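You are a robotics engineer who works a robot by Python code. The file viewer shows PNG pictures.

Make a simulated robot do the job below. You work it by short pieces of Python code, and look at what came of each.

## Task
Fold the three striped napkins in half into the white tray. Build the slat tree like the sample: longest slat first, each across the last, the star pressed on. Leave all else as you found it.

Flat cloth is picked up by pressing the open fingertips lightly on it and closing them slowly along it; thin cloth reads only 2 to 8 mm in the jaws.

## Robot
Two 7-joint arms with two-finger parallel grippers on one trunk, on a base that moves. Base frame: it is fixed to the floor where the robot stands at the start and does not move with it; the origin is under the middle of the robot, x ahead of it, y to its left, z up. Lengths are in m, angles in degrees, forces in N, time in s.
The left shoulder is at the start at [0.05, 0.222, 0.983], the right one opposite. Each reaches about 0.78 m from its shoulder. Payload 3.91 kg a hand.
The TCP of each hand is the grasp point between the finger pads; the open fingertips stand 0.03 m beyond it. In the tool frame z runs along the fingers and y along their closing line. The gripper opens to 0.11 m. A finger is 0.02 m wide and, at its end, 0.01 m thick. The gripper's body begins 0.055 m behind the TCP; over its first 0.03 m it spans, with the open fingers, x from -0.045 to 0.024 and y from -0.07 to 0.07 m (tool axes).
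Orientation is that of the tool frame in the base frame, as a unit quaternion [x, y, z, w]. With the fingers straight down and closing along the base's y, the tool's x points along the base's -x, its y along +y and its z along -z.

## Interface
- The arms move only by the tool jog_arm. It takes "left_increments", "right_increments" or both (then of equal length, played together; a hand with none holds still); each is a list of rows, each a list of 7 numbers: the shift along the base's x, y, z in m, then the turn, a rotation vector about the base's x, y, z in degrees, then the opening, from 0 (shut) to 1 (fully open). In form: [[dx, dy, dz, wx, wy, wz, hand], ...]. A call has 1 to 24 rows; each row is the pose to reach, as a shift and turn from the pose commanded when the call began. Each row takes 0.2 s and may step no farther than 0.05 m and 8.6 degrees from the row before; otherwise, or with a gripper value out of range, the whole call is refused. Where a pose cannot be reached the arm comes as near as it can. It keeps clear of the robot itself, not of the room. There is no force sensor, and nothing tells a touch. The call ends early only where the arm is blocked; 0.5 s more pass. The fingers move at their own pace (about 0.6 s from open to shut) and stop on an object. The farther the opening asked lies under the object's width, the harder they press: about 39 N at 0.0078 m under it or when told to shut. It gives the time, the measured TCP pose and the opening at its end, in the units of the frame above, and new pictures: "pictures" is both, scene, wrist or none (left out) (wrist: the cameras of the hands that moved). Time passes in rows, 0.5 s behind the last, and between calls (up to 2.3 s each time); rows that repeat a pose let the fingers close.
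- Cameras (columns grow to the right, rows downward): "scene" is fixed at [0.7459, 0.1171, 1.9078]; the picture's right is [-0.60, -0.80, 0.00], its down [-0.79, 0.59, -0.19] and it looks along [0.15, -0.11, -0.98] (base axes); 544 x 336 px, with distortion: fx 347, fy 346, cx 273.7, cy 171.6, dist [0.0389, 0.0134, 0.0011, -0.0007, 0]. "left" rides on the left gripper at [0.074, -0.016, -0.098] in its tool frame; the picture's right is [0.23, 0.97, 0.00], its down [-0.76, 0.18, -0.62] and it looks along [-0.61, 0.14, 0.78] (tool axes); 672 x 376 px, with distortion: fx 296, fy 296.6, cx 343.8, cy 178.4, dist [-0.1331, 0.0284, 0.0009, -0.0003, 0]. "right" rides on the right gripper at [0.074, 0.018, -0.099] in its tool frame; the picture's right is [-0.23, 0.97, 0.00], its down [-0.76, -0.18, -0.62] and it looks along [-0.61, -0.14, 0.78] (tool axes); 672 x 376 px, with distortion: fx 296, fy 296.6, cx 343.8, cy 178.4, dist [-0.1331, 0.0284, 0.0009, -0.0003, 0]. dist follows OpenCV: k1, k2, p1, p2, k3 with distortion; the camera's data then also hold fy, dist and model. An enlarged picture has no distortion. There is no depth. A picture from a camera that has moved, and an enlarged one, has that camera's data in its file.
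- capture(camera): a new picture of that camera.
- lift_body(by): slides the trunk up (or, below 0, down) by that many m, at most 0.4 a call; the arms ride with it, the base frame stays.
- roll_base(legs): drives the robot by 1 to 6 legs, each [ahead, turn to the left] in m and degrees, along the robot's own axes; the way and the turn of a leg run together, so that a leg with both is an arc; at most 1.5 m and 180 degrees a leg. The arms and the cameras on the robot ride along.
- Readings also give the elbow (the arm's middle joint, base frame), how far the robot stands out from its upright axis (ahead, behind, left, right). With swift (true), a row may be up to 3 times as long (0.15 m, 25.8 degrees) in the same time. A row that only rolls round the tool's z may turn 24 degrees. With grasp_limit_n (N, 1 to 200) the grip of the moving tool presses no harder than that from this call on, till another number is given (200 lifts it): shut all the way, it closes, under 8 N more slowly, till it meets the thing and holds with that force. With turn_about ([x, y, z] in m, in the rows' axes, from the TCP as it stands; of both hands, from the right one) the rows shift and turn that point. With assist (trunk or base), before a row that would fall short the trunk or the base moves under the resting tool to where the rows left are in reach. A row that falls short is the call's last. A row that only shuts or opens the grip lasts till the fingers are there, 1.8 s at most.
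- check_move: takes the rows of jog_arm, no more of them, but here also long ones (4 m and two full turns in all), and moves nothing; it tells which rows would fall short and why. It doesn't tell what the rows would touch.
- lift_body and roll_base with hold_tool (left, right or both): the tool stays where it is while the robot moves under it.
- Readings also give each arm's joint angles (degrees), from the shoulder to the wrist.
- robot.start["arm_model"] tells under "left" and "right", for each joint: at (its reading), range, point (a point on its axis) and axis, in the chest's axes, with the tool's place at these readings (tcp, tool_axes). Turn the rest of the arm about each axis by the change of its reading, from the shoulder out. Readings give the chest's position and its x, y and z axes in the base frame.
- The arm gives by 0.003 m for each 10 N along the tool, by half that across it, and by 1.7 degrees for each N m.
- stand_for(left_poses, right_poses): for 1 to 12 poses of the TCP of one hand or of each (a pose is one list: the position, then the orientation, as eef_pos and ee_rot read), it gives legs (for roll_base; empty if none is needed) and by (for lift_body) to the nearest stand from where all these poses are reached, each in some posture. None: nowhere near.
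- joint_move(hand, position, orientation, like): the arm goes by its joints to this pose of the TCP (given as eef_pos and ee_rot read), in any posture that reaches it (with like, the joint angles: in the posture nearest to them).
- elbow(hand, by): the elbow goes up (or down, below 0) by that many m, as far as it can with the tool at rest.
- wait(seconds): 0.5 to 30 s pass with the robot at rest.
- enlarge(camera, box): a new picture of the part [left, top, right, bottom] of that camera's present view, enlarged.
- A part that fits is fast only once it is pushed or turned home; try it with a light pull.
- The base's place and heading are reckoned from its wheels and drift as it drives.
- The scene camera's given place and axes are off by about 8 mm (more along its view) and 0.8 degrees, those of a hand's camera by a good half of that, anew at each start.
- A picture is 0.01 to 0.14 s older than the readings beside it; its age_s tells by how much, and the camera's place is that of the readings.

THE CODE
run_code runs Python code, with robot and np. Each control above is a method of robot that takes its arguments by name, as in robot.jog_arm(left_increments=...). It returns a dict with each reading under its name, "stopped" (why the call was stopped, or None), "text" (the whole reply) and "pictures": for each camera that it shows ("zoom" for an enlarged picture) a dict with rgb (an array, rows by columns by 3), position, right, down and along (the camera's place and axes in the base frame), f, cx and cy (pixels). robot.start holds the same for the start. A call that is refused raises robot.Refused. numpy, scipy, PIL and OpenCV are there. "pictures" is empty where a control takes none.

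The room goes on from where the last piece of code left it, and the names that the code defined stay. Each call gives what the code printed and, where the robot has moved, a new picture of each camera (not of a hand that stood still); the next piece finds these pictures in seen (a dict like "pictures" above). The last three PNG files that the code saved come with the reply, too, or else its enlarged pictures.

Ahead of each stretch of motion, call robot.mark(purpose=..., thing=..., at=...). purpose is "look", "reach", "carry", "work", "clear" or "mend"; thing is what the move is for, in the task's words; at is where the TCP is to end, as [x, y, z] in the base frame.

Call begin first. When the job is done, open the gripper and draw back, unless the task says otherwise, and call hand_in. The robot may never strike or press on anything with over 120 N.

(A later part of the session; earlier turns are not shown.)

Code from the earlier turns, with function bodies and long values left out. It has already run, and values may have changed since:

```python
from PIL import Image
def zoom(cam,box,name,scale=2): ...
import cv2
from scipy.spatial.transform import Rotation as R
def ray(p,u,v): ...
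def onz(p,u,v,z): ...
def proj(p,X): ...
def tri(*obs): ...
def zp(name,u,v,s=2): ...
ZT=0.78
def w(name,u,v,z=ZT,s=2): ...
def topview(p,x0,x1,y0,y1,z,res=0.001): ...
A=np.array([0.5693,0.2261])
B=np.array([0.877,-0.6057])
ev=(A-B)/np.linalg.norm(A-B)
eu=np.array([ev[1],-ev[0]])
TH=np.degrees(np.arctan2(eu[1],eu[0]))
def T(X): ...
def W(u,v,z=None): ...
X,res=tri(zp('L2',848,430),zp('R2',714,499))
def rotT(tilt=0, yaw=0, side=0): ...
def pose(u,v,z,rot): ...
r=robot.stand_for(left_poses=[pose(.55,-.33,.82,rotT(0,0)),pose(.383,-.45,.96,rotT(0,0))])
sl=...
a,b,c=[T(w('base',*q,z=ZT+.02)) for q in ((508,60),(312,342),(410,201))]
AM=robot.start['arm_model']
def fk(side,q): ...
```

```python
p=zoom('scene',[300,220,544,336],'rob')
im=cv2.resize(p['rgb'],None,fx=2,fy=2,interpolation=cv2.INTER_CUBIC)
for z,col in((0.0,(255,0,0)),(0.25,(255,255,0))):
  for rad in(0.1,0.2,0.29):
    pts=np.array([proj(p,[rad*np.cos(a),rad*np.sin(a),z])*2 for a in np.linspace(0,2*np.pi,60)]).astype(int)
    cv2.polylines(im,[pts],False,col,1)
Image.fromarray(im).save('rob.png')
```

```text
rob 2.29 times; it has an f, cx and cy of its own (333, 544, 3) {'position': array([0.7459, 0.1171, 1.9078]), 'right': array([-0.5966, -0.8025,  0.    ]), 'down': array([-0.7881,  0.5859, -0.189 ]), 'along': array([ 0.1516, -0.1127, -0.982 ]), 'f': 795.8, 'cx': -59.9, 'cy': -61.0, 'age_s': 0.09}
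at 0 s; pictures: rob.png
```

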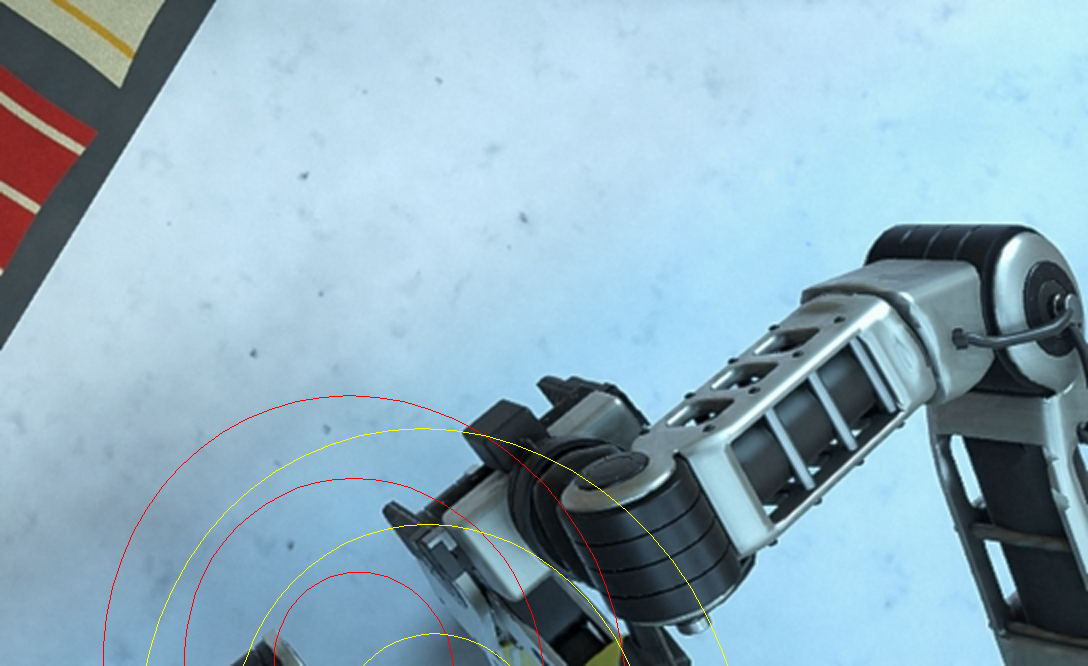

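```python
def stand_from_legs(legs,x=0,y=0,h=0):
    for d,t in legs:
        if abs(t)<1e-6: x+=d*np.cos(np.radians(h)); y+=d*np.sin(np.radians(h))
        else:
            rr=d/np.radians(t); x+=rr*(np.sin(np.radians(h+t))-np.sin(np.radians(h))); y+=-rr*(np.cos(np.radians(h+t))-np.cos(np.radians(h))); h+=t
    return x,y,h
for u in(.3,.4,.5,.58):
    r=robot.stand_for(left_poses=[pose(u,-.62,.82,rotT(0,-90))],right_poses=[pose(u,-.82,.82,rotT(0,90))])
    if r.get('legs') is None: print(u,r['text']); continue
    x,y,h=stand_from_legs(r['legs']); print(u,T([x,y]),h-TH,r['by'])
# own IK
def ik(side,p,Rt,q0,iters=200,wq=None):
    m=AM[side]; lo,hi=np.array(m['range']).T; q=np.array(q0,float)
    from scipy.optimize import least_squares
    def f(q):
        pp,Rm,pts,_=fk(side,q)
        return np.r_[(pp-p)*1000,np.degrees(R.from_matrix(Rm@Rt.T).as_rotvec())*2,(q-q0)*0.003]
    s=least_squares(f,np.clip(q,lo+2.1,hi-2.1),bounds=(lo+2,hi-2),max_nfev=iters)
    e=f(s.x); return s.x,np.linalg.norm(e[:3]),np.linalg.norm(e[3:6])/2
def to_chest(stand,zc,P,rot):
    uc,vc,h=stand; c=W(uc,vc,zc); Rz=R.from_euler('z',-(TH+h),degrees=True)
    return Rz.apply(np.array(P)-c),(Rz*rot)
def test(side,stand,zc,seq,q0=None,show=True):
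    q=np.array(AM[side]['at']) if q0 is None else q0; out=[]
    for nm,u,v,z,rot in seq:
        p,rt=to_chest(stand,zc,W(u,v,z),rot)
        q,e1,e2=ik(side,p,rt.as_matrix(),q)
        _,_,pts,_=fk(side,q)
        Rz=R.from_euler('z',TH+stand[2],degrees=True); c=W(stand[0],stand[1],zc)
        if show: print(side,nm,np.round(q),'err %.1f %.1f'%(e1,e2),'elbow',T(Rz.apply(pts[3])+c).round(3),'wrist',T(Rz.apply(pts[5])+c).round(3))
        out.append((q,e1,e2))
    return out
st=(-0.18,-0.56,0)
for side,yw,o in(('left',-90,.1),('right',90,-.1)):
    test(side,st,1.05,[('grn',.142,-.728+o,.81,rotT(0,yw)),('up',.142,-.728+o,.96,rotT(0,yw)),('far',.47,-.72+o,.92,rotT(35,yw)),('lay',.36,-.72+o,.82,rotT(35,yw)),('yel',.142,-.44+o,.81,rotT(0,yw))])
    test(side,(-.18,-.56,32),1.05,[('red',.142,-.155+o,.81,rotT(0,yw))])
```

```text
0.3 [-0.1797 -0.5743] -5.30047484627875 0.0
0.4 legs: None
by: None
0.5 legs: None
by: None
0.58 legs: None
by: None
left grn [-64. 145.  54. 132.  87. -26.   4.] err 97.9 35.5 elbow [ 0.103 -0.18   1.15 ] wrist [ 0.125 -0.433  1.012]
left up [-64. 145.  80. 127. 107. -48.  -0.] err 54.2 34.0 elbow [ 0.101 -0.183  1.159] wrist [ 0.127 -0.469  1.124]
left far [-64. 145.  58. 101.  65. -19.  -9.] err 145.3 37.1 elbow [ 0.103 -0.181  1.152] wrist [ 0.267 -0.402  1.065]
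left lay [-64. 145.  50. 114.  53. -20.   8.] err 134.6 34.2 elbow [ 0.103 -0.18   1.149] wrist [ 0.214 -0.407  1.01 ]
left yel [-52. 132.  34. 132.  93. -55. -20.] err 0.0 0.0 elbow [ 0.043 -0.123  1.163] wrist [ 0.142 -0.34   1.   ]
left red [-64. 145.  37.  83. 119. -51. -92.] err 11.6 7.7 elbow [-0.144 -0.086  1.146] wrist [ 0.107 -0.059  1.004]
right grn [ 124.   52. -145.  140. -112.   68. -170.] err 17.0 20.8 elbow [ 0.039 -1.01   1.143] wrist [ 0.097 -0.774  0.986]
right up [  95.   61.  -72.  136.  -81.  113. -170.] err 28.3 28.5 elbow [ 0.028 -1.034  1.07 ] wrist [ 0.108 -0.767  1.143]
right far [ 121.   33. -145.   90. -132.   31. -170.] err 9.0 20.7 elbow [ 0.096 -0.936  1.169] wrist [ 0.311 -0.809  1.025]
right lay [ 117.   43. -145.  109. -139.   40. -170.] err 4.3 8.3 elbow [ 0.078 -0.977  1.137] wrist [ 0.232 -0.811  0.958]
right yel [  96.   10. -105.  111.  -90.   75. -170.] err 0.5 0.8 elbow [ 0.165 -0.817  1.075] wrist [ 0.14 -0.54  1.  ]
right red [  81.   -3.  -88.   72. -100.   90. -163.] err 0.0 0.0 elbow [ 0.209 -0.536  1.003] wrist [ 0.142 -0.255  1.   ]
at 0 s; pictures: scene
```

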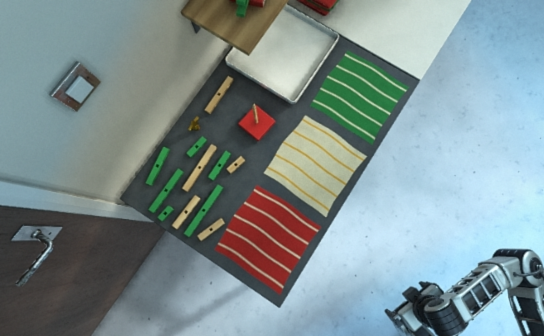

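```python
qL=np.array([80,20,-80,100,90,-85,0.]); qR=np.array([80,20,-80,100,-90,85,0.])
for st in [(-0.18,-0.58,0),(-0.18,-0.62,0)]:
  print(st)
  for side,yw,o,q0 in(('left',-90,.1,qL),('right',-90,-.1,qR)):
    test(side,st,1.08,[('grn',.142,-.728+o,.81,rotT(0,yw)),('up',.142,-.728+o,.96,rotT(0,yw)),('far',.47,-.72+o,.92,rotT(35,yw)),('lay',.36,-.72+o,.82,rotT(35,yw)),('yel',.142,-.44+o,.81,rotT(0,yw))],q0)
    test(side,(st[0],st[1],35),1.08,[('red',.142,-.155+o,.81,rotT(0,yw))],q0)
```

```text
(-0.18, -0.58, 0)
left grn [ 78.   7. -94. 104.  77. -88.   8.] err 0.0 0.0 elbow [ 0.161 -0.34   1.015] wrist [ 0.142 -0.628  1.   ]
left up [  92.    6.  -78.  105.   95. -101.    9.] err 0.0 0.0 elbow [ 0.168 -0.346  1.094] wrist [ 0.142 -0.628  1.15 ]
left far [ 92.  -6. -97.  45.  68. -66. -32.] err 0.0 0.0 elbow [ 0.164 -0.41   1.09 ] wrist [ 0.361 -0.62   1.076]
left lay [  85.    4. -104.   80.   51.  -70.   -2.] err 0.0 0.0 elbow [ 0.167 -0.354  1.05 ] wrist [ 0.251 -0.62   0.976]
left yel [  89.   66. -107.  130.   78.  -76.  -24.] err 0.0 0.0 elbow [ 0.009 -0.094  1.072] wrist [ 0.142 -0.34   1.   ]
left red [ 80.  33. -88.  62.  84. -83. -96.] err 0.0 0.0 elbow [-0.14  -0.103  1.036] wrist [ 0.142 -0.055  1.   ]
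right grn [  73.   68.  -89.  130. -105.   82.  -28.] err 0.0 0.0 elbow [-0.007 -1.071  1.043] wrist [ 0.142 -0.828  1.   ]
right up [ 92.  68. -76. 130. -79. 101. -26.] err 0.0 0.0 elbow [-0.001 -1.071  1.089] wrist [ 0.142 -0.828  1.15 ]
right far [  87.   38.  -86.   74. -114.   63.  -49.] err 0.0 0.0 elbow [ 0.115 -0.972  1.07 ] wrist [ 0.361 -0.82   1.076]
right lay [  75.   53.  -90.  103. -133.   60.  -28.] err 0.0 0.0 elbow [ 0.058 -1.028  1.029] wrist [ 0.251 -0.82   0.976]
right yel [  74.    9.  -91.  106. -106.   91.    7.] err 0.0 0.0 elbow [ 0.156 -0.828  1.   ] wrist [ 0.142 -0.54   1.   ]
right red [  79.   -3.  -90.   68. -101.   86.   16.] err 0.0 0.0 elbow [ 0.205 -0.536  1.023] wrist [ 0.142 -0.255  1.   ]
(-0.18, -0.62, 0)
left grn [ 77.  15. -93. 111.  76. -88.   6.] err 0.0 0.0 elbow [ 0.155 -0.34   1.014] wrist [ 0.142 -0.628  1.   ]
left up [  92.   14.  -78.  111.   96. -101.    8.] err 0.0 0.0 elbow [ 0.163 -0.346  1.094] wrist [ 0.142 -0.628  1.15 ]
left far [ 93.   2. -96.  54.  66. -66. -31.] err 0.0 0.0 elbow [ 0.168 -0.406  1.092] wrist [ 0.361 -0.62   1.076]
left lay [  84.   12. -103.   87.   49.  -70.   -3.] err 0.0 0.0 elbow [ 0.163 -0.354  1.047] wrist [ 0.251 -0.62   0.976]
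left yel [  87.   74. -105.  129.   78.  -77.  -33.] err 0.0 0.0 elbow [-0.028 -0.118  1.07 ] wrist [ 0.142 -0.34   1.   ]
left red [  80.   31.  -87.   51.   85.  -83. -105.] err 0.0 0.0 elbow [-0.129 -0.148  1.036] wrist [ 0.142 -0.055  1.   ]
right grn [  74.   60.  -90.  130. -105.   84.  -20.] err 0.0 0.0 elbow [ 0.028 -1.091  1.034] wrist [ 0.142 -0.828  1.   ]
right up [ 93.  60. -77. 131. -79. 101. -18.] err 0.0 0.0 elbow [ 0.036 -1.09   1.092] wrist [ 0.142 -0.828  1.15 ]
right far [  89.   34.  -89.   74. -115.   64.  -44.] err 0.0 0.0 elbow [ 0.128 -0.991  1.075] wrist [ 0.361 -0.82   1.076]
right lay [  77.   47.  -93.  103. -134.   63.  -22.] err 0.0 0.0 elbow [ 0.081 -1.047  1.03 ] wrist [ 0.251 -0.82   0.976]
right yel [  74.    1.  -90.   98. -106.   91.    7.] err 0.0 0.0 elbow [ 0.157 -0.828  0.998] wrist [ 0.142 -0.54   1.   ]
right red [ 79. -13. -90.  51. -99.  85.   9.] err 0.0 0.0 elbow [ 0.168 -0.541  1.027] wrist [ 0.142 -0.255  1.   ]
at 0 s; pictures: none, as the robot has not moved
```

```python
u0,v0=T([0.0006,0]); h0=-TH
ut,vt=-0.27,-0.585
rad=0.2
from scipy.optimize import fsolve
def eq(x):
    h,d=x; hr=np.radians(h)
    return [u0+d*np.cos(hr)+rad*(0-np.sin(hr))-ut, v0+d*np.sin(hr)-rad*(1-np.cos(hr))-vt]
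h,d=fsolve(eq,[-65,0.5]); legs=[[0,h-h0],[d,0],[rad*np.radians(-h),-h]]
print(legs, T(stand_from_legs(legs)[:2]),stand_from_legs(legs)[2]-TH)
robot.mark(purpose='reach',thing='green striped napkin',at=list(W(.142,-.728,.81)))
r=robot.lift_body(by=0.1); print(r['text'])
r=robot.roll_base(legs=[[float(a),float(b)] for a,b in legs]); print(r['text'])
x,y,hh=r['robot x, y, heading']; print(T([x,y]),hh-TH)
```

```text
[[0, np.float64(-50.37021427695555)], [np.float64(0.46252165986860166), 0], [np.float64(0.24668724197075664), np.float64(70.6706891232343)]] [-0.2706 -0.5848] -3.552713678800501e-15
time: 1.8
left_eef_pos: [0.3331, 0.2283, 1.0563]
left_ee_rot: [0.0, 1.0, 0.0, 0.0]
left_opening: 0.11
left_joint angles: [-18.3, 132.8, 38.8, 120.2, 131.5, -80.9, 48.3]
left_elbow: [0.131, 0.432, 1.279]
right_eef_pos: [0.3975, -0.0686, 1.0528]
right_ee_rot: [0.0, 1.0, 0.0, 0.0]
right_opening: 0.11
right_joint angles: [95.6, 22.7, -66.0, 98.6, -80.2, 114.9, -100.8]
right_elbow: [0.329, -0.32, 1.119]
trunk travel left (down, up): [-0.325, 0.157]
robot x, y, heading: [0.0006, 0.0, -0.0]
stands out: [0.44, 0.29, 0.5, 0.39]
chest position: [0.0001, -0.0, 1.0831]
chest axes: [[1.0, 0.0, -0.0001], [0.0, 1.0, 0.0], [0.0001, 0.0, 1.0]]
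time: 9.9
left_eef_pos: [0.7712, -0.1021, 1.0571]
left_ee_rot: [-0.168, 0.986, 0.0, 0.001]
left_opening: 0.11
left_joint angles: [-18.3, 132.8, 38.8, 120.1, 131.5, -80.9, 48.2]
left_elbow: [0.513, 0.024, 1.279]
right_eef_pos: [0.9303, -0.3617, 1.0532]
right_ee_rot: [-0.168, 0.986, 0.0, 0.0]
right_opening: 0.11
right_joint angles: [95.6, 22.8, -66.0, 98.7, -80.2, 114.9, -100.9]
right_elbow: [0.949, -0.621, 1.119]
trunk travel left (down, up): [-0.325, 0.157]
robot x, y, heading: [0.5364, -0.4253, 19.0]
stands out: [0.44, 0.29, 0.5, 0.39]
chest position: [0.5322, -0.4276, 1.0832]
chest axes: [[0.9437, 0.3307, 0.0003], [-0.3307, 0.9437, 0.0003], [-0.0002, -0.0004, 1.0]]
[-0.2569 -0.5995] -1.3004748462787497
at 10 s; pictures: scene, right, left
```

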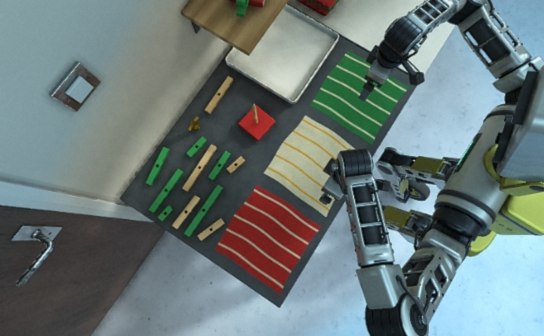

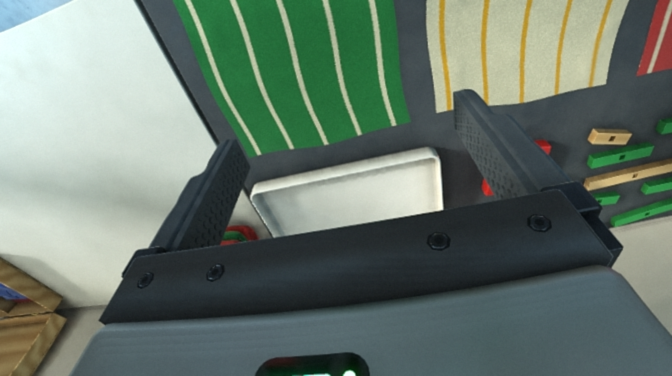

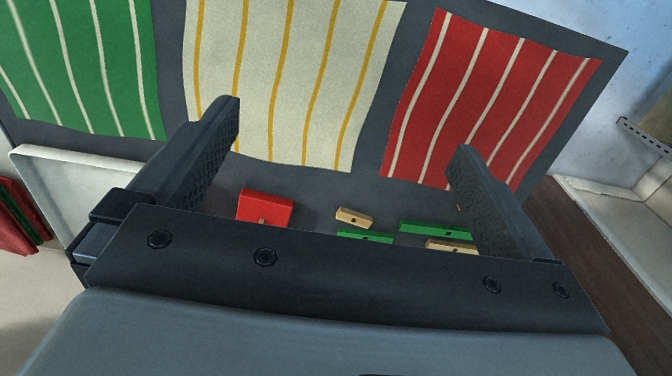

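```python
S1=dict(seen)
r1=r
p=zoom('scene',[340,110,544,290],'rob')
p=zoom('scene',[360,130,460,250],'rob2')
```

```text
rob 1.85 times; it has an f, cx and cy of its own (333, 544, 3) {'position': array([0.7459, 0.1171, 1.9078]), 'right': array([-0.5966, -0.8025,  0.    ]), 'down': array([-0.7881,  0.5859, -0.189 ]), 'along': array([ 0.1516, -0.1127, -0.982 ]), 'f': 643.3, 'cx': 23.7, 'cy': 114.2, 'age_s': 0.108}
rob2 2.78 times; it has an f, cx and cy of its own (333, 544, 3) {'position': array([0.7459, 0.1171, 1.9078]), 'right': array([-0.5966, -0.8025,  0.    ]), 'down': array([-0.7881,  0.5859, -0.189 ]), 'along': array([ 0.1516, -0.1127, -0.982 ]), 'f': 963.0, 'cx': -102.9, 'cy': 115.6, 'age_s': 0.108}
at 10 s; pictures: rob.png, rob2.png
```

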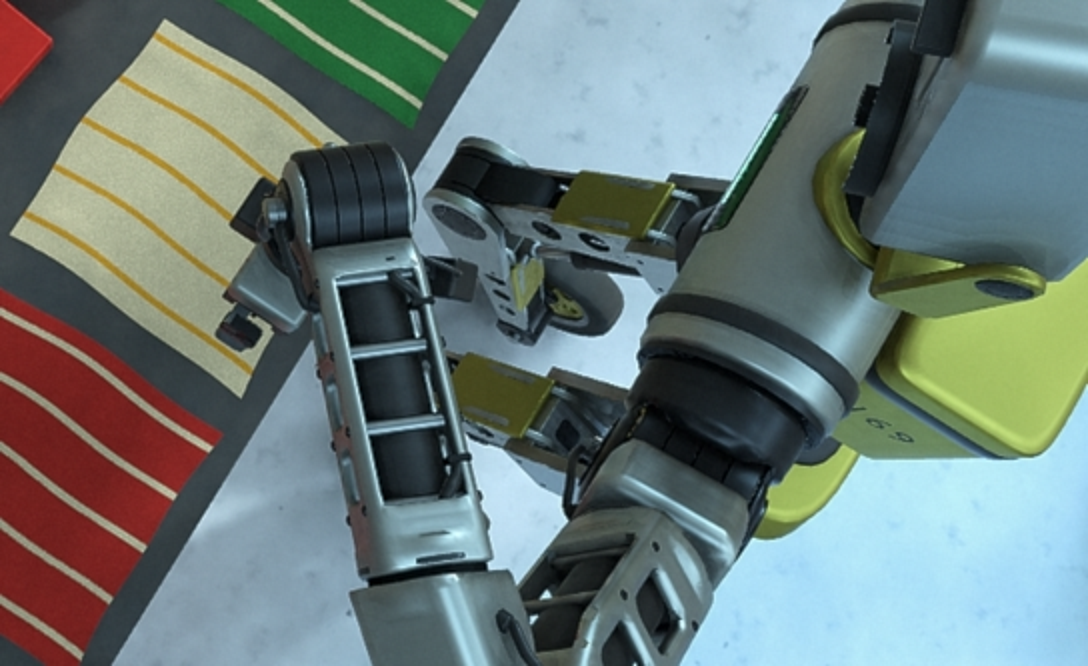

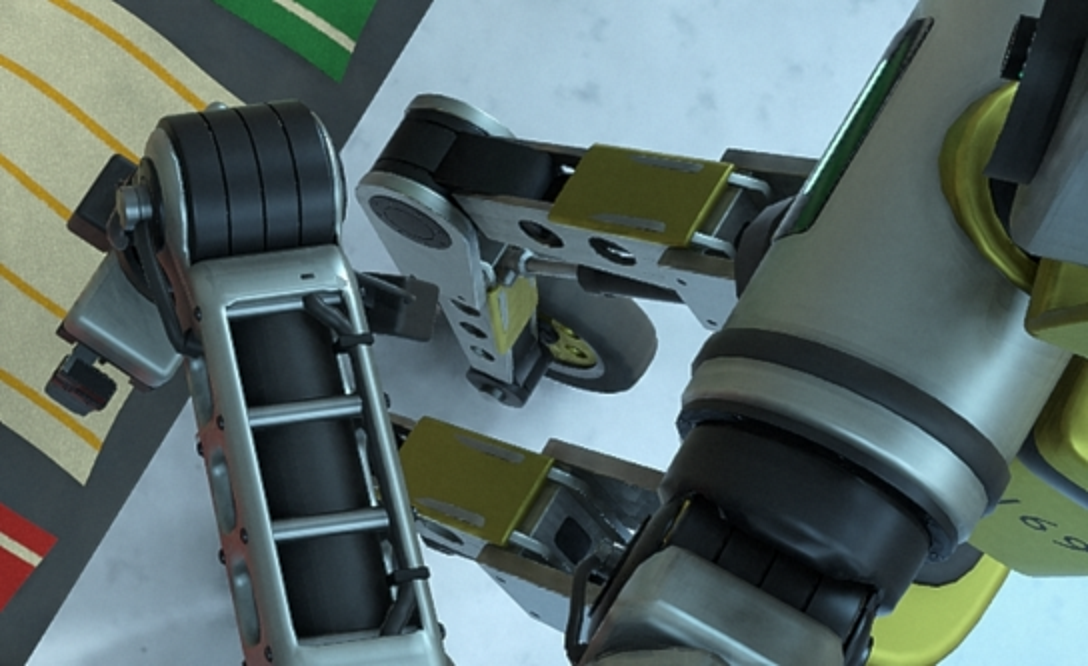

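```python
def relrob(X,r=None):
    r=r or r1
    x,y,h=r['robot x, y, heading']; return R.from_euler('z',-h,degrees=True).apply(np.array(X)-[x,y,0])
for nm,q,zs in [('wheel hub',(568,345),(0.08,0.1,0.12)),('knee axis inner',(410,222),(0.3,0.35,0.4,0.45,0.5)),('knee front',(385,150),(0.35,0.4,0.45,0.5)),('thigh plate rear',(715,205),(0.5,0.55,.6,.65)),('chest front',(865,120),(1.05,1.1,1.15)),('dark hip',(745,235),(.6,.7,.8,.9))]:
    print(nm,[relrob(w('rob2',*q,z=z)).round(3) for z in zs])
zoom('right',[150,0,460,175],'R4')
zoom('left',[0,0,330,190],'L4')
zoom('left',[330,0,660,200],'L5')
```

```text
wheel hub [array([-0.099, -0.172,  0.08 ]), array([-0.094, -0.165,  0.1  ]), array([-0.089, -0.158,  0.12 ])]
knee axis inner [array([ 0.122, -0.113,  0.3  ]), array([ 0.13 , -0.096,  0.35 ]), array([ 0.138, -0.078,  0.4  ]), array([ 0.145, -0.061,  0.45 ]), array([ 0.153, -0.044,  0.5  ])]
knee front [array([ 0.178, -0.136,  0.35 ]), array([ 0.185, -0.118,  0.4  ]), array([ 0.191, -0.099,  0.45 ]), array([ 0.197, -0.081,  0.5  ])]
thigh plate rear [array([-0.028, -0.183,  0.5  ]), array([-0.014, -0.161,  0.55 ]), array([ 0.001, -0.139,  0.6  ]), array([ 0.015, -0.116,  0.65 ])]
chest front [array([ 0.092, -0.012,  1.05 ]), array([0.109, 0.015, 1.1  ]), array([0.125, 0.041, 1.15 ])]
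dark hip [array([-0.027, -0.132,  0.6  ]), array([ 0.004, -0.088,  0.7  ]), array([ 0.035, -0.044,  0.8  ]), array([0.065, 0.   , 0.9  ])]
R4 1.93 times; it has an f, cx and cy of its own (378, 672, 3) {'position': array([ 0.8554, -0.368 ,  1.1515]), 'right': array([-0.1073,  0.9942, -0.0003]), 'down': array([0.7763, 0.0839, 0.6248]), 'along': array([ 0.6212,  0.0668, -0.7808]), 'f': 571.2, 'cx': 423.8, 'cy': 384.1, 'age_s': 0.093}
L4 1.68 times; it has an f, cx and cy of its own (378, 672, 3) {'position': array([ 0.7051, -0.1422,  1.1566]), 'right': array([-0.5361,  0.8441, -0.0016]), 'down': array([0.6587, 0.4196, 0.6245]), 'along': array([ 0.5278,  0.3338, -0.781 ]), 'f': 497.2, 'cx': 689.5, 'cy': 355.7, 'age_s': 0.088}
L5 1.60 times; it has an f, cx and cy of its own (378, 672, 3) {'position': array([ 0.7051, -0.1422,  1.1566]), 'right': array([-0.5361,  0.8441, -0.0016]), 'down': array([0.6587, 0.4196, 0.6245]), 'along': array([ 0.5278,  0.3338, -0.781 ]), 'f': 473.0, 'cx': 47.7, 'cy': 338.3, 'age_s': 0.088}
at 10 s; pictures: R4.png, L4.png, L5.png
```

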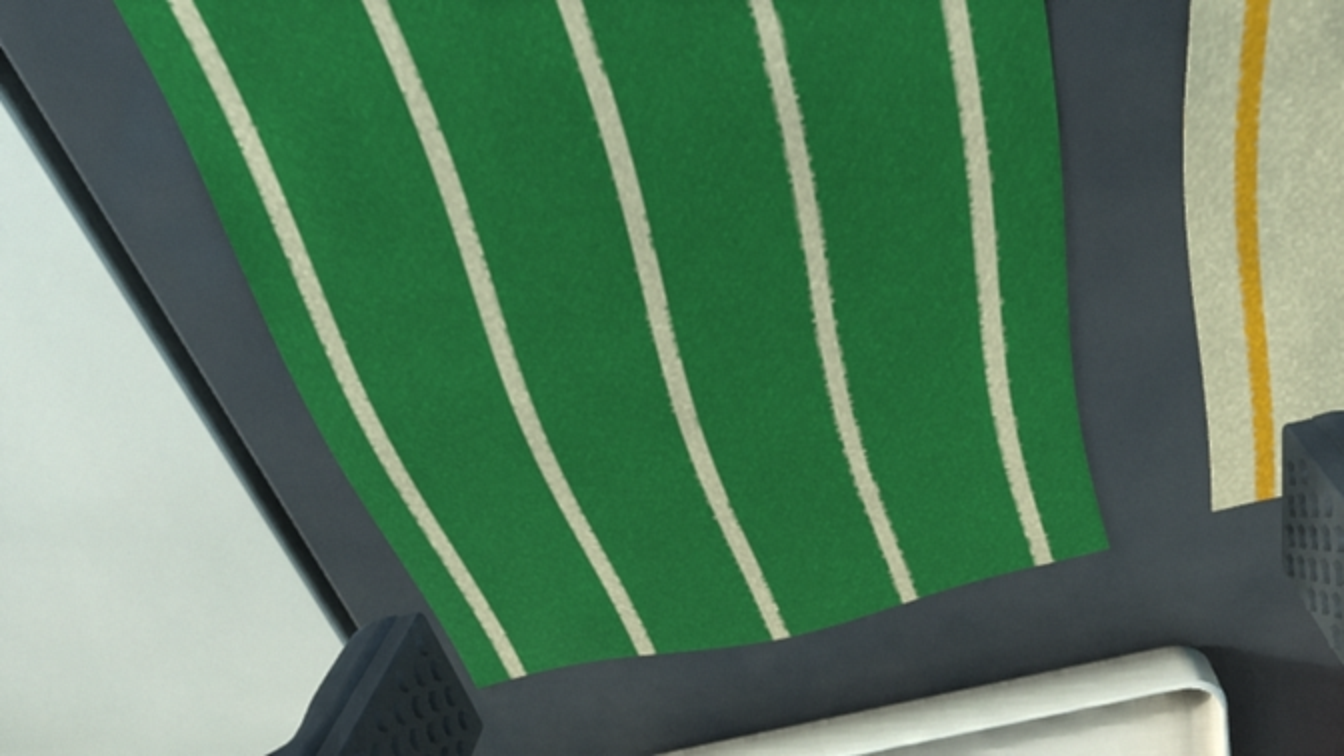

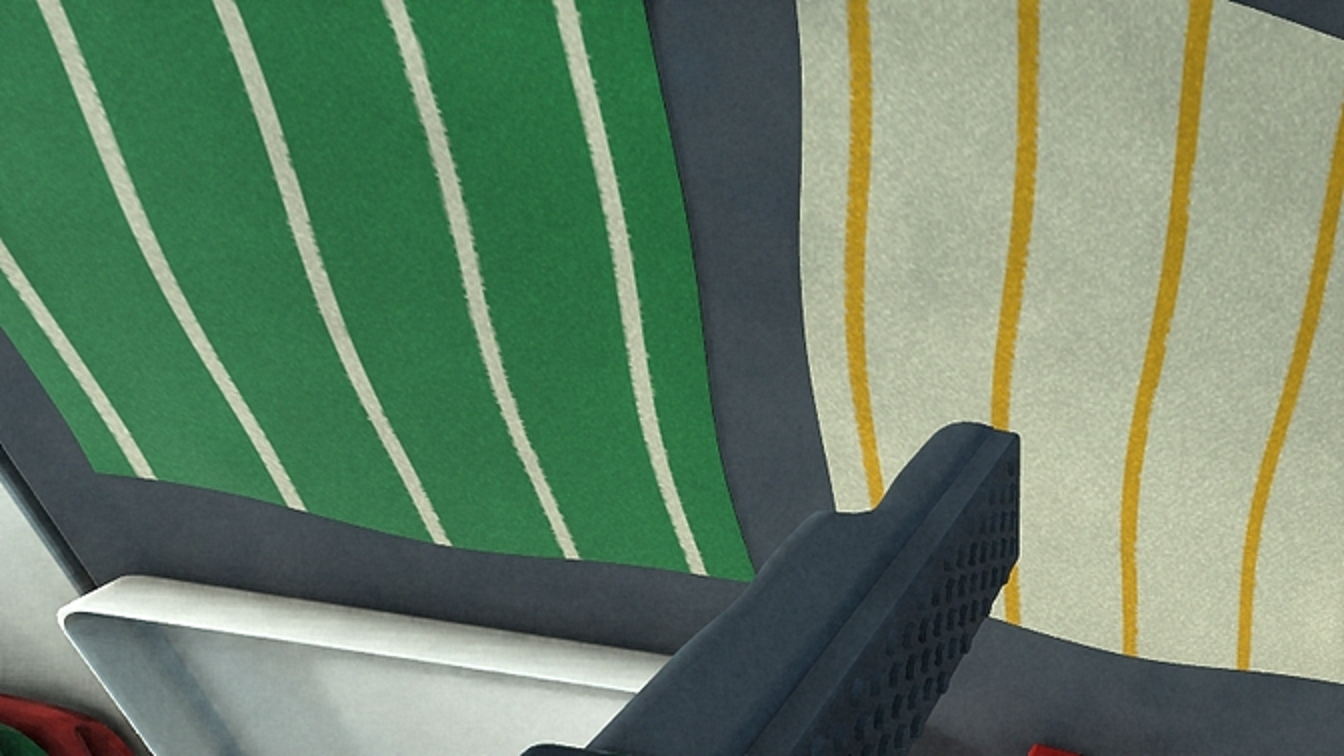

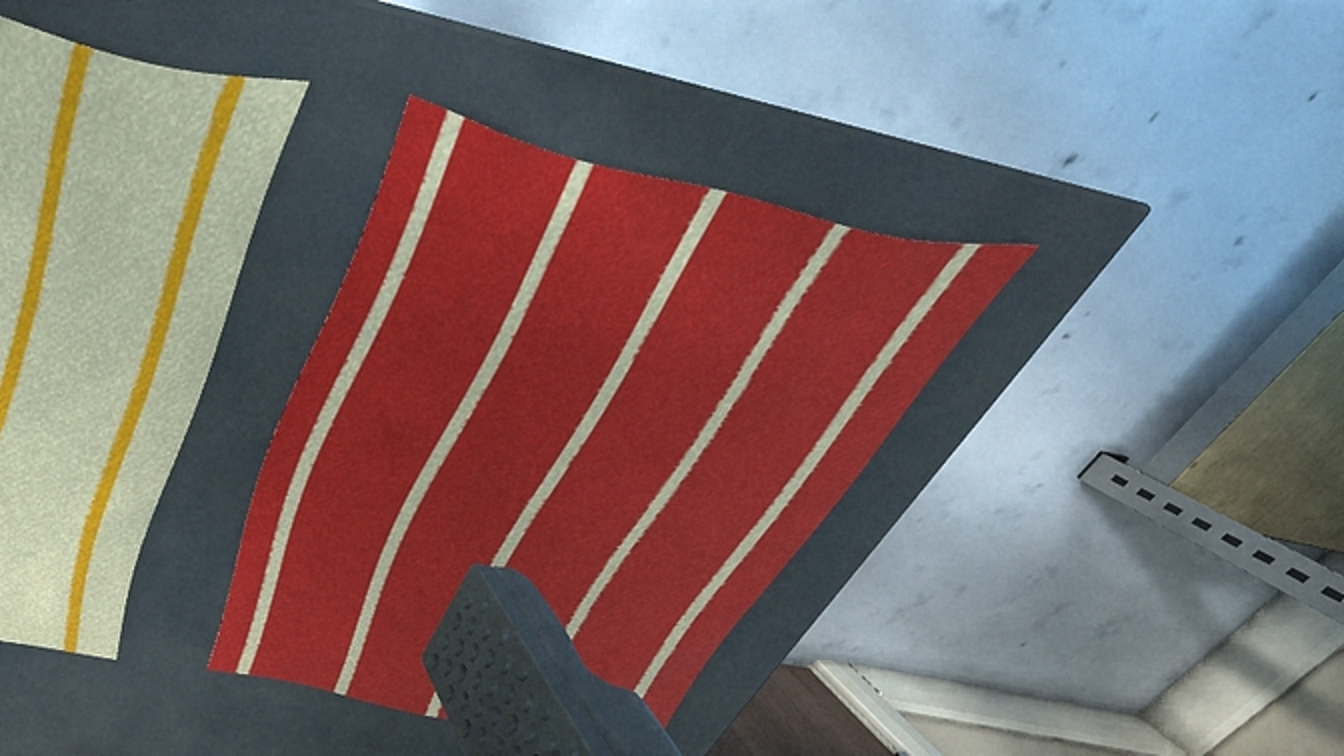

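```python
for a,b in [((478,686),(94,471)),((518,677),(149,478)),((647,654),(298,509)),((782,637),(443,545)),((910,601),(573,558)),((1044,564),(700,575))]:
    X,res=tri(zp('R4',*a),zp('L4',*b)); print(T(X),res)
for z in(.775,.78,.785):
  print(z,'table corner',T(w('L5',1151,206,z)),'edge',T(w('L5',378,0,z)),T(w('L5',705,755,z)))
  print('  red',[T(w('L5',*q,z))[:2] for q in [(1039,245),(410,95),(208,667)]],'yel',[T(w('L5',*q,z))[:2] for q in [(310,81),(117,659)]], T(w('R4',1212,511,z))[:2],'grn',T(w('R4',1109,547,z))[:2])
```

```text
[ 0.2717 -0.855   0.7896] [0.0025, 0.0025]
[ 0.2739 -0.8405  0.7853] [0.0023, 0.0023]
[ 0.2769 -0.7887  0.7846] [0.0026, 0.0026]
[ 0.2827 -0.7367  0.7841] [0.0029, 0.0029]
[ 0.2802 -0.6867  0.7817] [0.0024, 0.0024]
[ 0.2783 -0.636   0.7802] [0.0028, 0.0028]
0.775 table corner [-0.0016  0.0046  0.775 ] edge [ 0.0002 -0.2983  0.775 ] [0.2809 0.0112 0.775 ]
  red [array([ 0.0185, -0.0247]), array([ 0.023, -0.277]), array([ 0.2794, -0.2743])] yel [array([ 0.0263, -0.3122]), array([ 0.2842, -0.321 ])] [ 0.2717 -0.5752] grn [ 0.277  -0.6124]
0.78 table corner [-0.0016 -0.0006  0.78  ] edge [ 0.0002 -0.2995  0.78  ] [0.2772 0.0059 0.78  ]
  red [array([ 0.0182, -0.0295]), array([ 0.0227, -0.2785]), array([ 0.2758, -0.2759])] yel [array([ 0.026 , -0.3133]), array([ 0.2805, -0.322 ])] [ 0.2689 -0.5763] grn [ 0.2741 -0.613 ]
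0.785 table corner [-0.0016 -0.0058  0.785 ] edge [ 0.0001 -0.3008  0.785 ] [0.2735 0.0006 0.785 ]
  red [array([ 0.018 , -0.0344]), array([ 0.0223, -0.28  ]), array([ 0.2721, -0.2774])] yel [array([ 0.0256, -0.3143]), array([ 0.2768, -0.3229])] [ 0.2661 -0.5773] grn [ 0.2713 -0.6136]
at 10 s; pictures: none, as the robot has not moved
```

```python
ZT=0.783
print('baseboard',T(w('L1',885,250,0)),'frame',T(w('L1',950,242,0)),'door',T(w('L1',1010,263,0)),T(w('L1',1340,230,0)),'back leg',T(w('L1',855,194,0)))
print('door scene',T(w('slats',350,555,0)),T(w('slats',285,662,0)))
zoom('scene',[170,0,260,60],'shelf')
zoom('right',[0,150,330,376],'R5')
```

```text
baseboard [0.6378 0.0207 0.    ] frame [0.6361 0.0628 0.    ] door [0.6589 0.0997 0.    ] [0.6566 0.3105 0.    ] back leg [0.5886 0.0069 0.    ]
door scene [0.6431 0.119  0.    ] [0.635  0.2357 0.    ]
shelf 5.60 times; it has an f, cx and cy of its own (333, 544, 3) {'position': array([0.7459, 0.1171, 1.9078]), 'right': array([-0.5966, -0.8025,  0.    ]), 'down': array([-0.7881,  0.5859, -0.189 ]), 'along': array([ 0.1516, -0.1127, -0.982 ]), 'f': 1943.4, 'cx': 597.7, 'cy': 955.3, 'age_s': 0.108}
R5 1.42 times; it has an f, cx and cy of its own (378, 672, 3) {'position': array([ 0.8554, -0.368 ,  1.1515]), 'right': array([-0.1073,  0.9942, -0.0003]), 'down': array([0.7763, 0.0839, 0.6248]), 'along': array([ 0.6212,  0.0668, -0.7808]), 'f': 420.2, 'cx': 594.5, 'cy': 48.1, 'age_s': 0.093}
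at 10 s; pictures: shelf.png, R5.png
```

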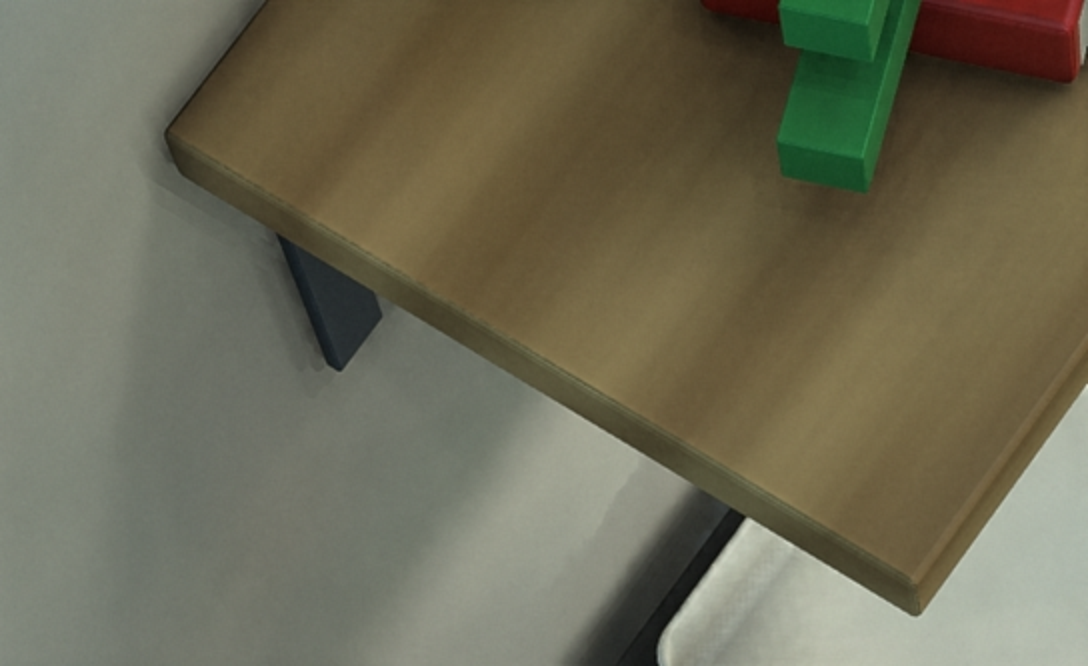

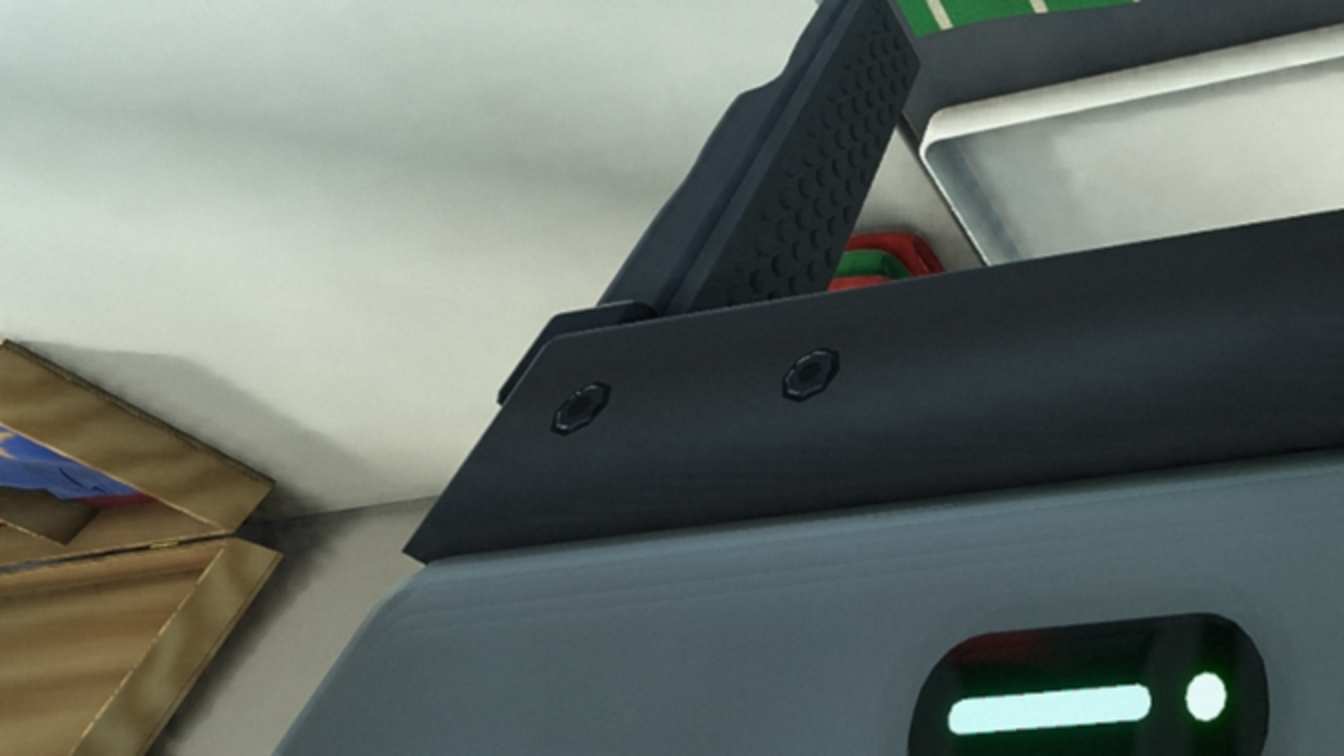

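```python
for z in(1.08,1.1,1.12,1.14):
    a,b=w('sample',232,18,z),w('sample',640,100,z)
    c,d=w('sample',317,170,z+.02+.013),w('sample',410,185,z+.02+.013)
    e=w('sample',366,31,z+.02+.039); m=(c+d)/2
    print(z,'base side %.4f'%np.linalg.norm(a-b),'slat w %.4f'%np.linalg.norm(c-d),'step',(e-m).round(4),'end to base centre along slat', 'back corner',T(w('shelf',165,133,z)),'front',T(w('shelf',915,585,z)),'front bottom',T(w('shelf',918,615,z-.018)))
a=[w('base',*q,z=ZT+.018) for q in [(737,584),(877,427),(716,289),(570,446)]]
print([round(np.linalg.norm(a[i]-a[i-1]),4) for i in range(4)])
print('slat w',np.linalg.norm(w('base',291,332,ZT+.013)-w('base',332,354,ZT+.013)), np.linalg.norm(w('slats',454,573,ZT+.013)-w('slats',483,591,ZT+.013)))
```

```text
1.08 base side 0.0924 slat w 0.0199 step [ 0.0105 -0.0112  0.026 ] end to base centre along slat back corner [ 0.6551 -0.524   1.08  ] front [ 0.4404 -0.5241  1.08  ] front bottom [ 0.4423 -0.5258  1.062 ]
1.1 base side 0.0902 slat w 0.0194 step [ 0.0098 -0.0107  0.026 ] end to base centre along slat back corner [ 0.6424 -0.5153  1.1   ] front [ 0.4329 -0.5153  1.1   ] front bottom [ 0.4349 -0.5173  1.082 ]
1.12 base side 0.0880 slat w 0.0189 step [ 0.0091 -0.0102  0.026 ] end to base centre along slat back corner [ 0.6297 -0.5066  1.12  ] front [ 0.4253 -0.5066  1.12  ] front bottom [ 0.4274 -0.5087  1.102 ]
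1.14 base side 0.0857 slat w 0.0184 step [ 0.0084 -0.0096  0.026 ] end to base centre along slat back corner [ 0.6169 -0.4979  1.14  ] front [ 0.4178 -0.4979  1.14  ] front bottom [ 0.42   -0.5001  1.122 ]
[np.float64(0.0885), np.float64(0.0858), np.float64(0.0877), np.float64(0.0882)]
slat w 0.019401480355036898 0.019730347218060124
at 10 s; pictures: none, as the robot has not moved
```

```python
from scipy.spatial.transform import Slerp
from scipy.interpolate import PchipInterpolator
CMD={}; LAST={'r':r1}
def sync(r,sides=('left','right')):
    for s in sides:
        CMD[s]=[np.array(r[s+'_eef_pos'],float),R.from_quat(r[s+'_ee_rot']),CMD[s][2] if s in CMD else 0.11]
    LAST['r']=r
sync(r1)
def path_rows(paths,vmax=0.035,wmax=7.0,ease=True,nmin=1):
    """paths: side -> list of (pos, rot, opening[m]) waypoints; same count for both hands. returns side -> list of poses"""
    sides=list(paths); n=len(paths[sides[0]])
    full={s:[tuple(CMD[s])]+[(np.array(p,float),q,o) for p,q,o in paths[s]] for s in sides}
    seg=[]
    for i in range(n):
        seg.append(max(max(np.linalg.norm(full[s][i+1][0]-full[s][i][0])/vmax,np.degrees((full[s][i+1][1]*full[s][i][1].inv()).magnitude())/wmax,1e-3) for s in sides))
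    t=np.r_[0,np.cumsum(seg)]; N=max(nmin,int(np.ceil(t[-1]))+(1 if ease and t[-1]>1.5 else 0))
    while True:
        x=np.arange(1,N+1)/N
        if ease and N>2:
            v=np.minimum(1,np.minimum(np.arange(1,N+1)*0.55,np.arange(N,0,-1)*0.42)); x=np.cumsum(v)/v.sum()
        ts=np.clip(x*t[-1],0,t[-1]); out={}; ok=True
        for s in sides:
            P=np.array([f[0] for f in full[s]])
            Pi=PchipInterpolator(t,P)(ts) if n>1 else P[0]+np.outer(ts/t[-1],P[1]-P[0])
            Qi=Slerp(t,R.concatenate([f[1] for f in full[s]]))(ts); Oi=np.interp(ts,t,[f[2] for f in full[s]])
            out[s]=[(Pi[i],Qi[i],Oi[i]) for i in range(N)]
            pp=np.vstack([CMD[s][0],Pi]); qq=R.concatenate([CMD[s][1],Qi])
            if np.linalg.norm(np.diff(pp,axis=0),axis=1).max()>0.049 or np.degrees((qq[1:]*qq[:-1].inv()).magnitude()).max()>8.4: ok=False
        if ok: return out
        N+=1
def mkrows(s,poses):
    p0,q0,_=CMD[s]
    return [[float(x) for x in np.r_[p-p0,np.degrees((q*q0.inv()).as_rotvec()),np.clip(o/0.11,0,1)]] for p,q,o in poses]
def report(r,sides):
    for s in sides:
        e=np.array(r[s+'_eef_pos'])-CMD[s][0]; er=np.degrees((R.from_quat(r[s+'_ee_rot'])*CMD[s][1].inv()).as_rotvec())
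        print(s,'T',T(r[s+'_eef_pos']),'err mm',(e*1000).round(1),'deg',er.round(1),'open',r[s+'_opening'],'q',r[s+'_joint angles'],'elbow',T(r[s+'_elbow']).round(3))
    print('t',r['time'],'stopped',r['stopped'],'chest',r['chest position'])
def play(poses,pictures='none',quiet=False,**kw):
    sides=list(poses); N=len(poses[sides[0]]); k=int(np.ceil(N/24)); idx=np.linspace(0,N,k+1).round().astype(int)
    for a,b in zip(idx[:-1],idx[1:]):
        args={s+'_increments':mkrows(s,poses[s][a:b]) for s in sides}
        r=robot.jog_arm(pictures=pictures if b==N else 'none',**args,**kw); LAST['r']=r
        for s in sides: CMD[s]=list(poses[s][b-1])
        if r['stopped']:
            print(r['text']); report(r,sides); sync(r,sides); raise RuntimeError('stopped')
    if not quiet: report(r,sides)
    return r
def go(pictures='none',vmax=0.035,wmax=7.0,nmin=1,ease=True,quiet=False,kw={},**paths):
    return play(path_rows(paths,vmax,wmax,ease,nmin),pictures,quiet,**kw)
def check(**paths):
    r=robot.check_move(**{s+'_increments':mkrows(s,paths[s]) for s in paths}); print(r['text']); return r
def chestpose(r=None):
    r=r or LAST['r']; return np.array(r['chest position']),np.array(r['chest axes']).T
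def ikw(side,P,rot,q0,r=None):
    c,Rc=chestpose(r); return ik(side,Rc.T@(np.array(P)-c),Rc.T@rot.as_matrix(),np.array(q0,float))
def fkw(side,q,r=None):
    c,Rc=chestpose(r); p,Rm,pts,_=fk(side,q); return Rc@p+c,Rc@Rm,pts@Rc.T+c
NR=rotT(0,-90)
PL=W(.147-.097,-.632,.93); PR=W(.147-.097,-.832,.93)
q1,e1,e2=ikw('left',PL,NR,[70,10,-70,110,95,-105,8]); print(q1,e1,e2)
qa=np.array(r1['left_joint angles'])
for s in np.linspace(0,1,11):
    p,Rm,pts=fkw('left',qa+(q1-qa)*s); print(round(s,1),T(p).round(3),'el',T(pts[3]).round(3),'wr',T(pts[5]).round(3))
check(right=[(PR,NR,.045)])
```

```text
[  78.6793    8.3296  -72.7612  111.3938   84.8886 -108.4079   11.5211] 9.154470528011725e-06 2.9279307797359007e-05
0.0 [ 0.076 -0.378  1.057] el [-0.123 -0.171  1.279] wr [ 0.076 -0.378  1.247]
0.1 [ 0.079 -0.317  1.056] el [-0.162 -0.128  1.237] wr [ 0.07  -0.299  1.245]
0.2 [ 0.076 -0.278  1.034] el [-0.186 -0.098  1.181] wr [ 0.063 -0.239  1.22 ]
0.3 [ 0.076 -0.267  1.   ] el [-0.189 -0.083  1.117] wr [ 0.066 -0.205  1.179]
0.4 [ 0.083 -0.286  0.964] el [-0.171 -0.084  1.055] wr [ 0.08  -0.202  1.135]
0.5 [ 0.093 -0.33   0.936] el [-0.134 -0.101  1.003] wr [ 0.105 -0.233  1.099]
0.6 [ 0.102 -0.392  0.92 ] el [-0.084 -0.133  0.968] wr [ 0.13  -0.292  1.079]
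0.7 [ 0.103 -0.461  0.917] el [-0.029 -0.178  0.954] wr [ 0.145 -0.372  1.079]
0.8 [ 0.092 -0.529  0.922] el [ 0.023 -0.233  0.963] wr [ 0.138 -0.463  1.094]
0.9 [ 0.073 -0.588  0.928] el [ 0.063 -0.294  0.99 ] wr [ 0.106 -0.553  1.111]
1.0 [ 0.05  -0.632  0.93 ] el [ 0.085 -0.36   1.031] wr [ 0.05  -0.632  1.12 ]
every row is in reach
at 10 s; pictures: scene
```

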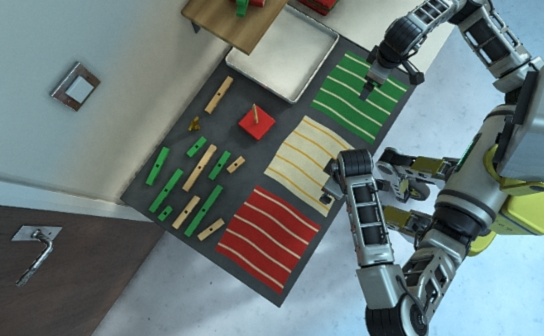

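```python
robot.mark(purpose='reach',thing='green striped napkin',at=list(W(.147,-.832,.81)))
go(right=[(PR,NR,.046)])
robot.mark(purpose='reach',thing='green striped napkin',at=list(W(.147,-.632,.81)))
r=robot.joint_move(hand='left',position=list(PL),orientation=list(NR.as_quat()),like=[float(x) for x in q1]); print(r['text']); sync(r,['left'])
S2={c:robot.capture(camera=c)['pictures'][c] for c in('left','right')}
r=robot.roll_base(legs=[[0.09,1.3]]); print(r['text']); sync(r)
x,y,hh=r['robot x, y, heading']; print(T([x,y]),hh-TH); report(r,['left','right'])
```

```text
right T [ 0.0504 -0.8317  0.9301] err mm [0.2 0.4 0.1] deg [ 0.1 -0.1  0.1] open 0.046 q [96.5, 65.9, -88.6, 133.6, -83.1, 93.4, -23.1] elbow [-0.08  -1.089  1.1  ]
t 13.4 stopped None chest [0.5325, -0.4272, 1.0839]
Traceback (most recent call last):
  File "code20", line 4, in <module>
    r=robot.joint_move(hand='left',position=list(PL),orientation=list(NR.as_quat()),like=[float(x) for x in q1]); print(r['text']); sync(r,['left'])
Refused: it found no way there; nothing moved
at 13 s; pictures: scene, right
```

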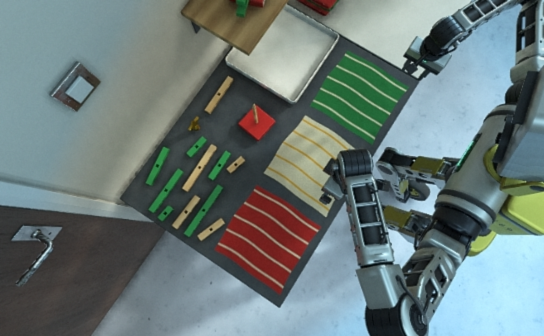

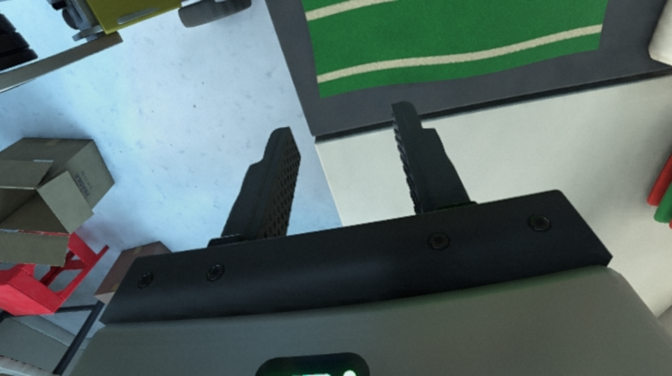

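```python
S2={'right':seen['right']}
check(left=[(PL,NR,.046)])
check(left=[(W(.05,-.40,.93),NR,.046)])
check(left=[(W(.05,-.40,.93),NR,.046),(W(.05,-.5,.93),NR,.046),(W(.05,-.58,.93),NR,.046),(PL,NR,.046)])
```

```text
left hand would fall short: row 1 (row 1: joint 1, 2 at its end (1 is at the shoulder); short by 0.122 m and 37.0 degrees; another posture of the arm reaches the last pose; with assist the robot looks for a place from which the rows are in reach)
every row is in reach
left hand would fall short: row 3, 4 (row 3: joint 1, 2 at its end (1 is at the shoulder); short by 0.062 m and 0.0 degrees; another posture of the arm reaches the last pose; with assist the robot looks for a place from which the rows are in reach)
at 13 s; pictures: scene
```

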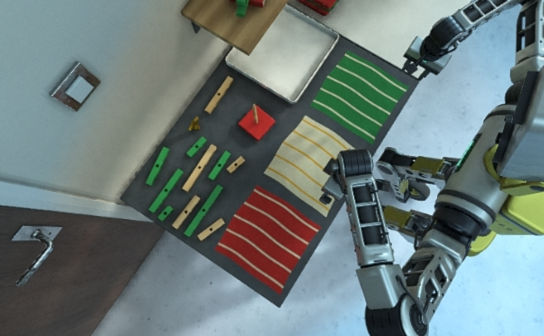

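```python
robot.mark(purpose='reach',thing='green striped napkin',at=list(W(.147,-.632,.81)))
done=False
for (u,v,z) in [(.05,-.62,.95),(.06,-.60,.96),(.07,-.56,.97),(.08,-.50,.98),(.09,-.44,1.0)]:
    P=W(u,v,z)
    for seed in ([78,10,-72,110,85,-105,10],[95,15,-90,110,85,-92,8]):
        q1,e1,e2=ikw('left',P,NR,seed)
        try:
            r=robot.joint_move(hand='left',position=[float(x) for x in P],orientation=[float(x) for x in NR.as_quat()],like=[float(x) for x in q1]); done=True; break
        except robot.Refused as e: print((u,v,z),q1.round(),e)
    if done: break
if done: print((u,v,z),q1.round(),r['text']); sync(r,['left'])
```

```text
(0.05, -0.62, 0.95) [  81.   10.  -71.  113.   89. -109.   12.] it found no way there; nothing moved
(0.05, -0.62, 0.95) [ 96.  13. -84. 113.  98. -95.  11.] it found no way there; nothing moved
(0.06, -0.6, 0.96) [  82.   14.  -69.  114.   90. -110.   10.] it found no way there; nothing moved
(0.06, -0.6, 0.96) [ 96.  17. -83. 114.  99. -96.   8.] it found no way there; nothing moved
(0.07, -0.56, 0.97) [  82.   21.  -66.  117.   93. -112.    6.] it found no way there; nothing moved
(0.07, -0.56, 0.97) [ 97.  25. -82. 117. 101. -97.   4.] it found no way there; nothing moved
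(0.08, -0.5, 0.98) [  82.   33.  -63.  121.   96. -113.   -2.] time: 17.6
left_eef_pos: [0.8184, -0.215, 0.9799]
left_ee_rot: [0.571, 0.821, -0.001, -0.002]
left_opening: 0.11
left_joint angles: [88.5, 35.2, -70.2, 120.5, 99.1, -107.0, -2.5]
left_elbow: [0.694, 0.03, 1.083]
right_eef_pos: [0.9052, -0.5365, 0.9301]
right_ee_rot: [0.57, 0.822, 0.001, 0.0]
right_opening: 0.046
right_joint angles: [96.6, 65.8, -88.5, 133.6, -83.0, 93.5, -23.1]
right_elbow: [0.872, -0.823, 1.1]
trunk travel left (down, up): [-0.325, 0.157]
robot x, y, heading: [0.5366, -0.4252, 19.0]
stands out: [0.41, 0.29, 0.44, 0.54]
chest position: [0.5325, -0.4272, 1.0831]
chest axes: [[0.9436, 0.331, 0.0], [-0.331, 0.9436, 0.0], [0.0, 0.0, 1.0]]
at 18 s; pictures: scene, left
```

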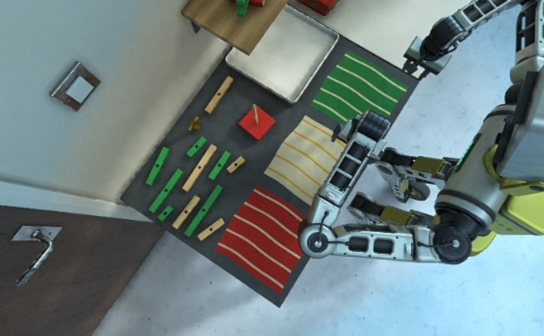

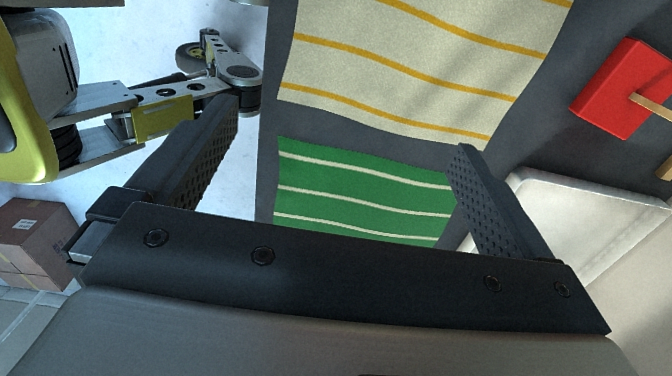

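```python
S2['left']=seen['left']; p=seen['left']
for nm,q in [('yellow front',(57,160)),('yellow',(20,40)),('grey front',(78,70)),('hip motor',(82,140))]:
    print(nm,[T(onz(p,*q,z)).round(3) for z in(.6,.7,.8,.85)])
print('knee',[T(onz(p,262,90,z)).round(3) for z in(.3,.35,.4,.45)])
zoom('left',[0,0,300,200],'L6')
check(left=[(PL,NR,.046)])
```

```text
yellow front [array([-0.486, -0.891,  0.6  ]), array([-0.371, -0.794,  0.7  ]), array([-0.257, -0.697,  0.8  ]), array([-0.2  , -0.648,  0.85 ])]
yellow [array([-0.455, -0.629,  0.6  ]), array([-0.347, -0.587,  0.7  ]), array([-0.239, -0.544,  0.8  ]), array([-0.185, -0.523,  0.85 ])]
grey front [array([-0.365, -0.665,  0.6  ]), array([-0.276, -0.615,  0.7  ]), array([-0.186, -0.565,  0.8  ]), array([-0.142, -0.54 ,  0.85 ])]
hip motor [array([-0.403, -0.821,  0.6  ]), array([-0.306, -0.739,  0.7  ]), array([-0.209, -0.656,  0.8  ]), array([-0.16 , -0.615,  0.85 ])]
knee [array([-0.089, -0.777,  0.3  ]), array([-0.08 , -0.754,  0.35 ]), array([-0.07 , -0.732,  0.4  ]), array([-0.06 , -0.709,  0.45 ])]
L6 1.60 times; it has an f, cx and cy of its own (378, 672, 3) {'position': array([ 0.7763, -0.151 ,  1.0795]), 'right': array([ 0.8352,  0.5501, -0.002 ]), 'down': array([ 0.4315, -0.6528,  0.6226]), 'along': array([ 0.3411, -0.5208, -0.7825]), 'f': 472.5, 'cx': 668.5, 'cy': 338.1, 'age_s': 0.112}
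every row is in reach
at 18 s; pictures: scene, L6.png
```

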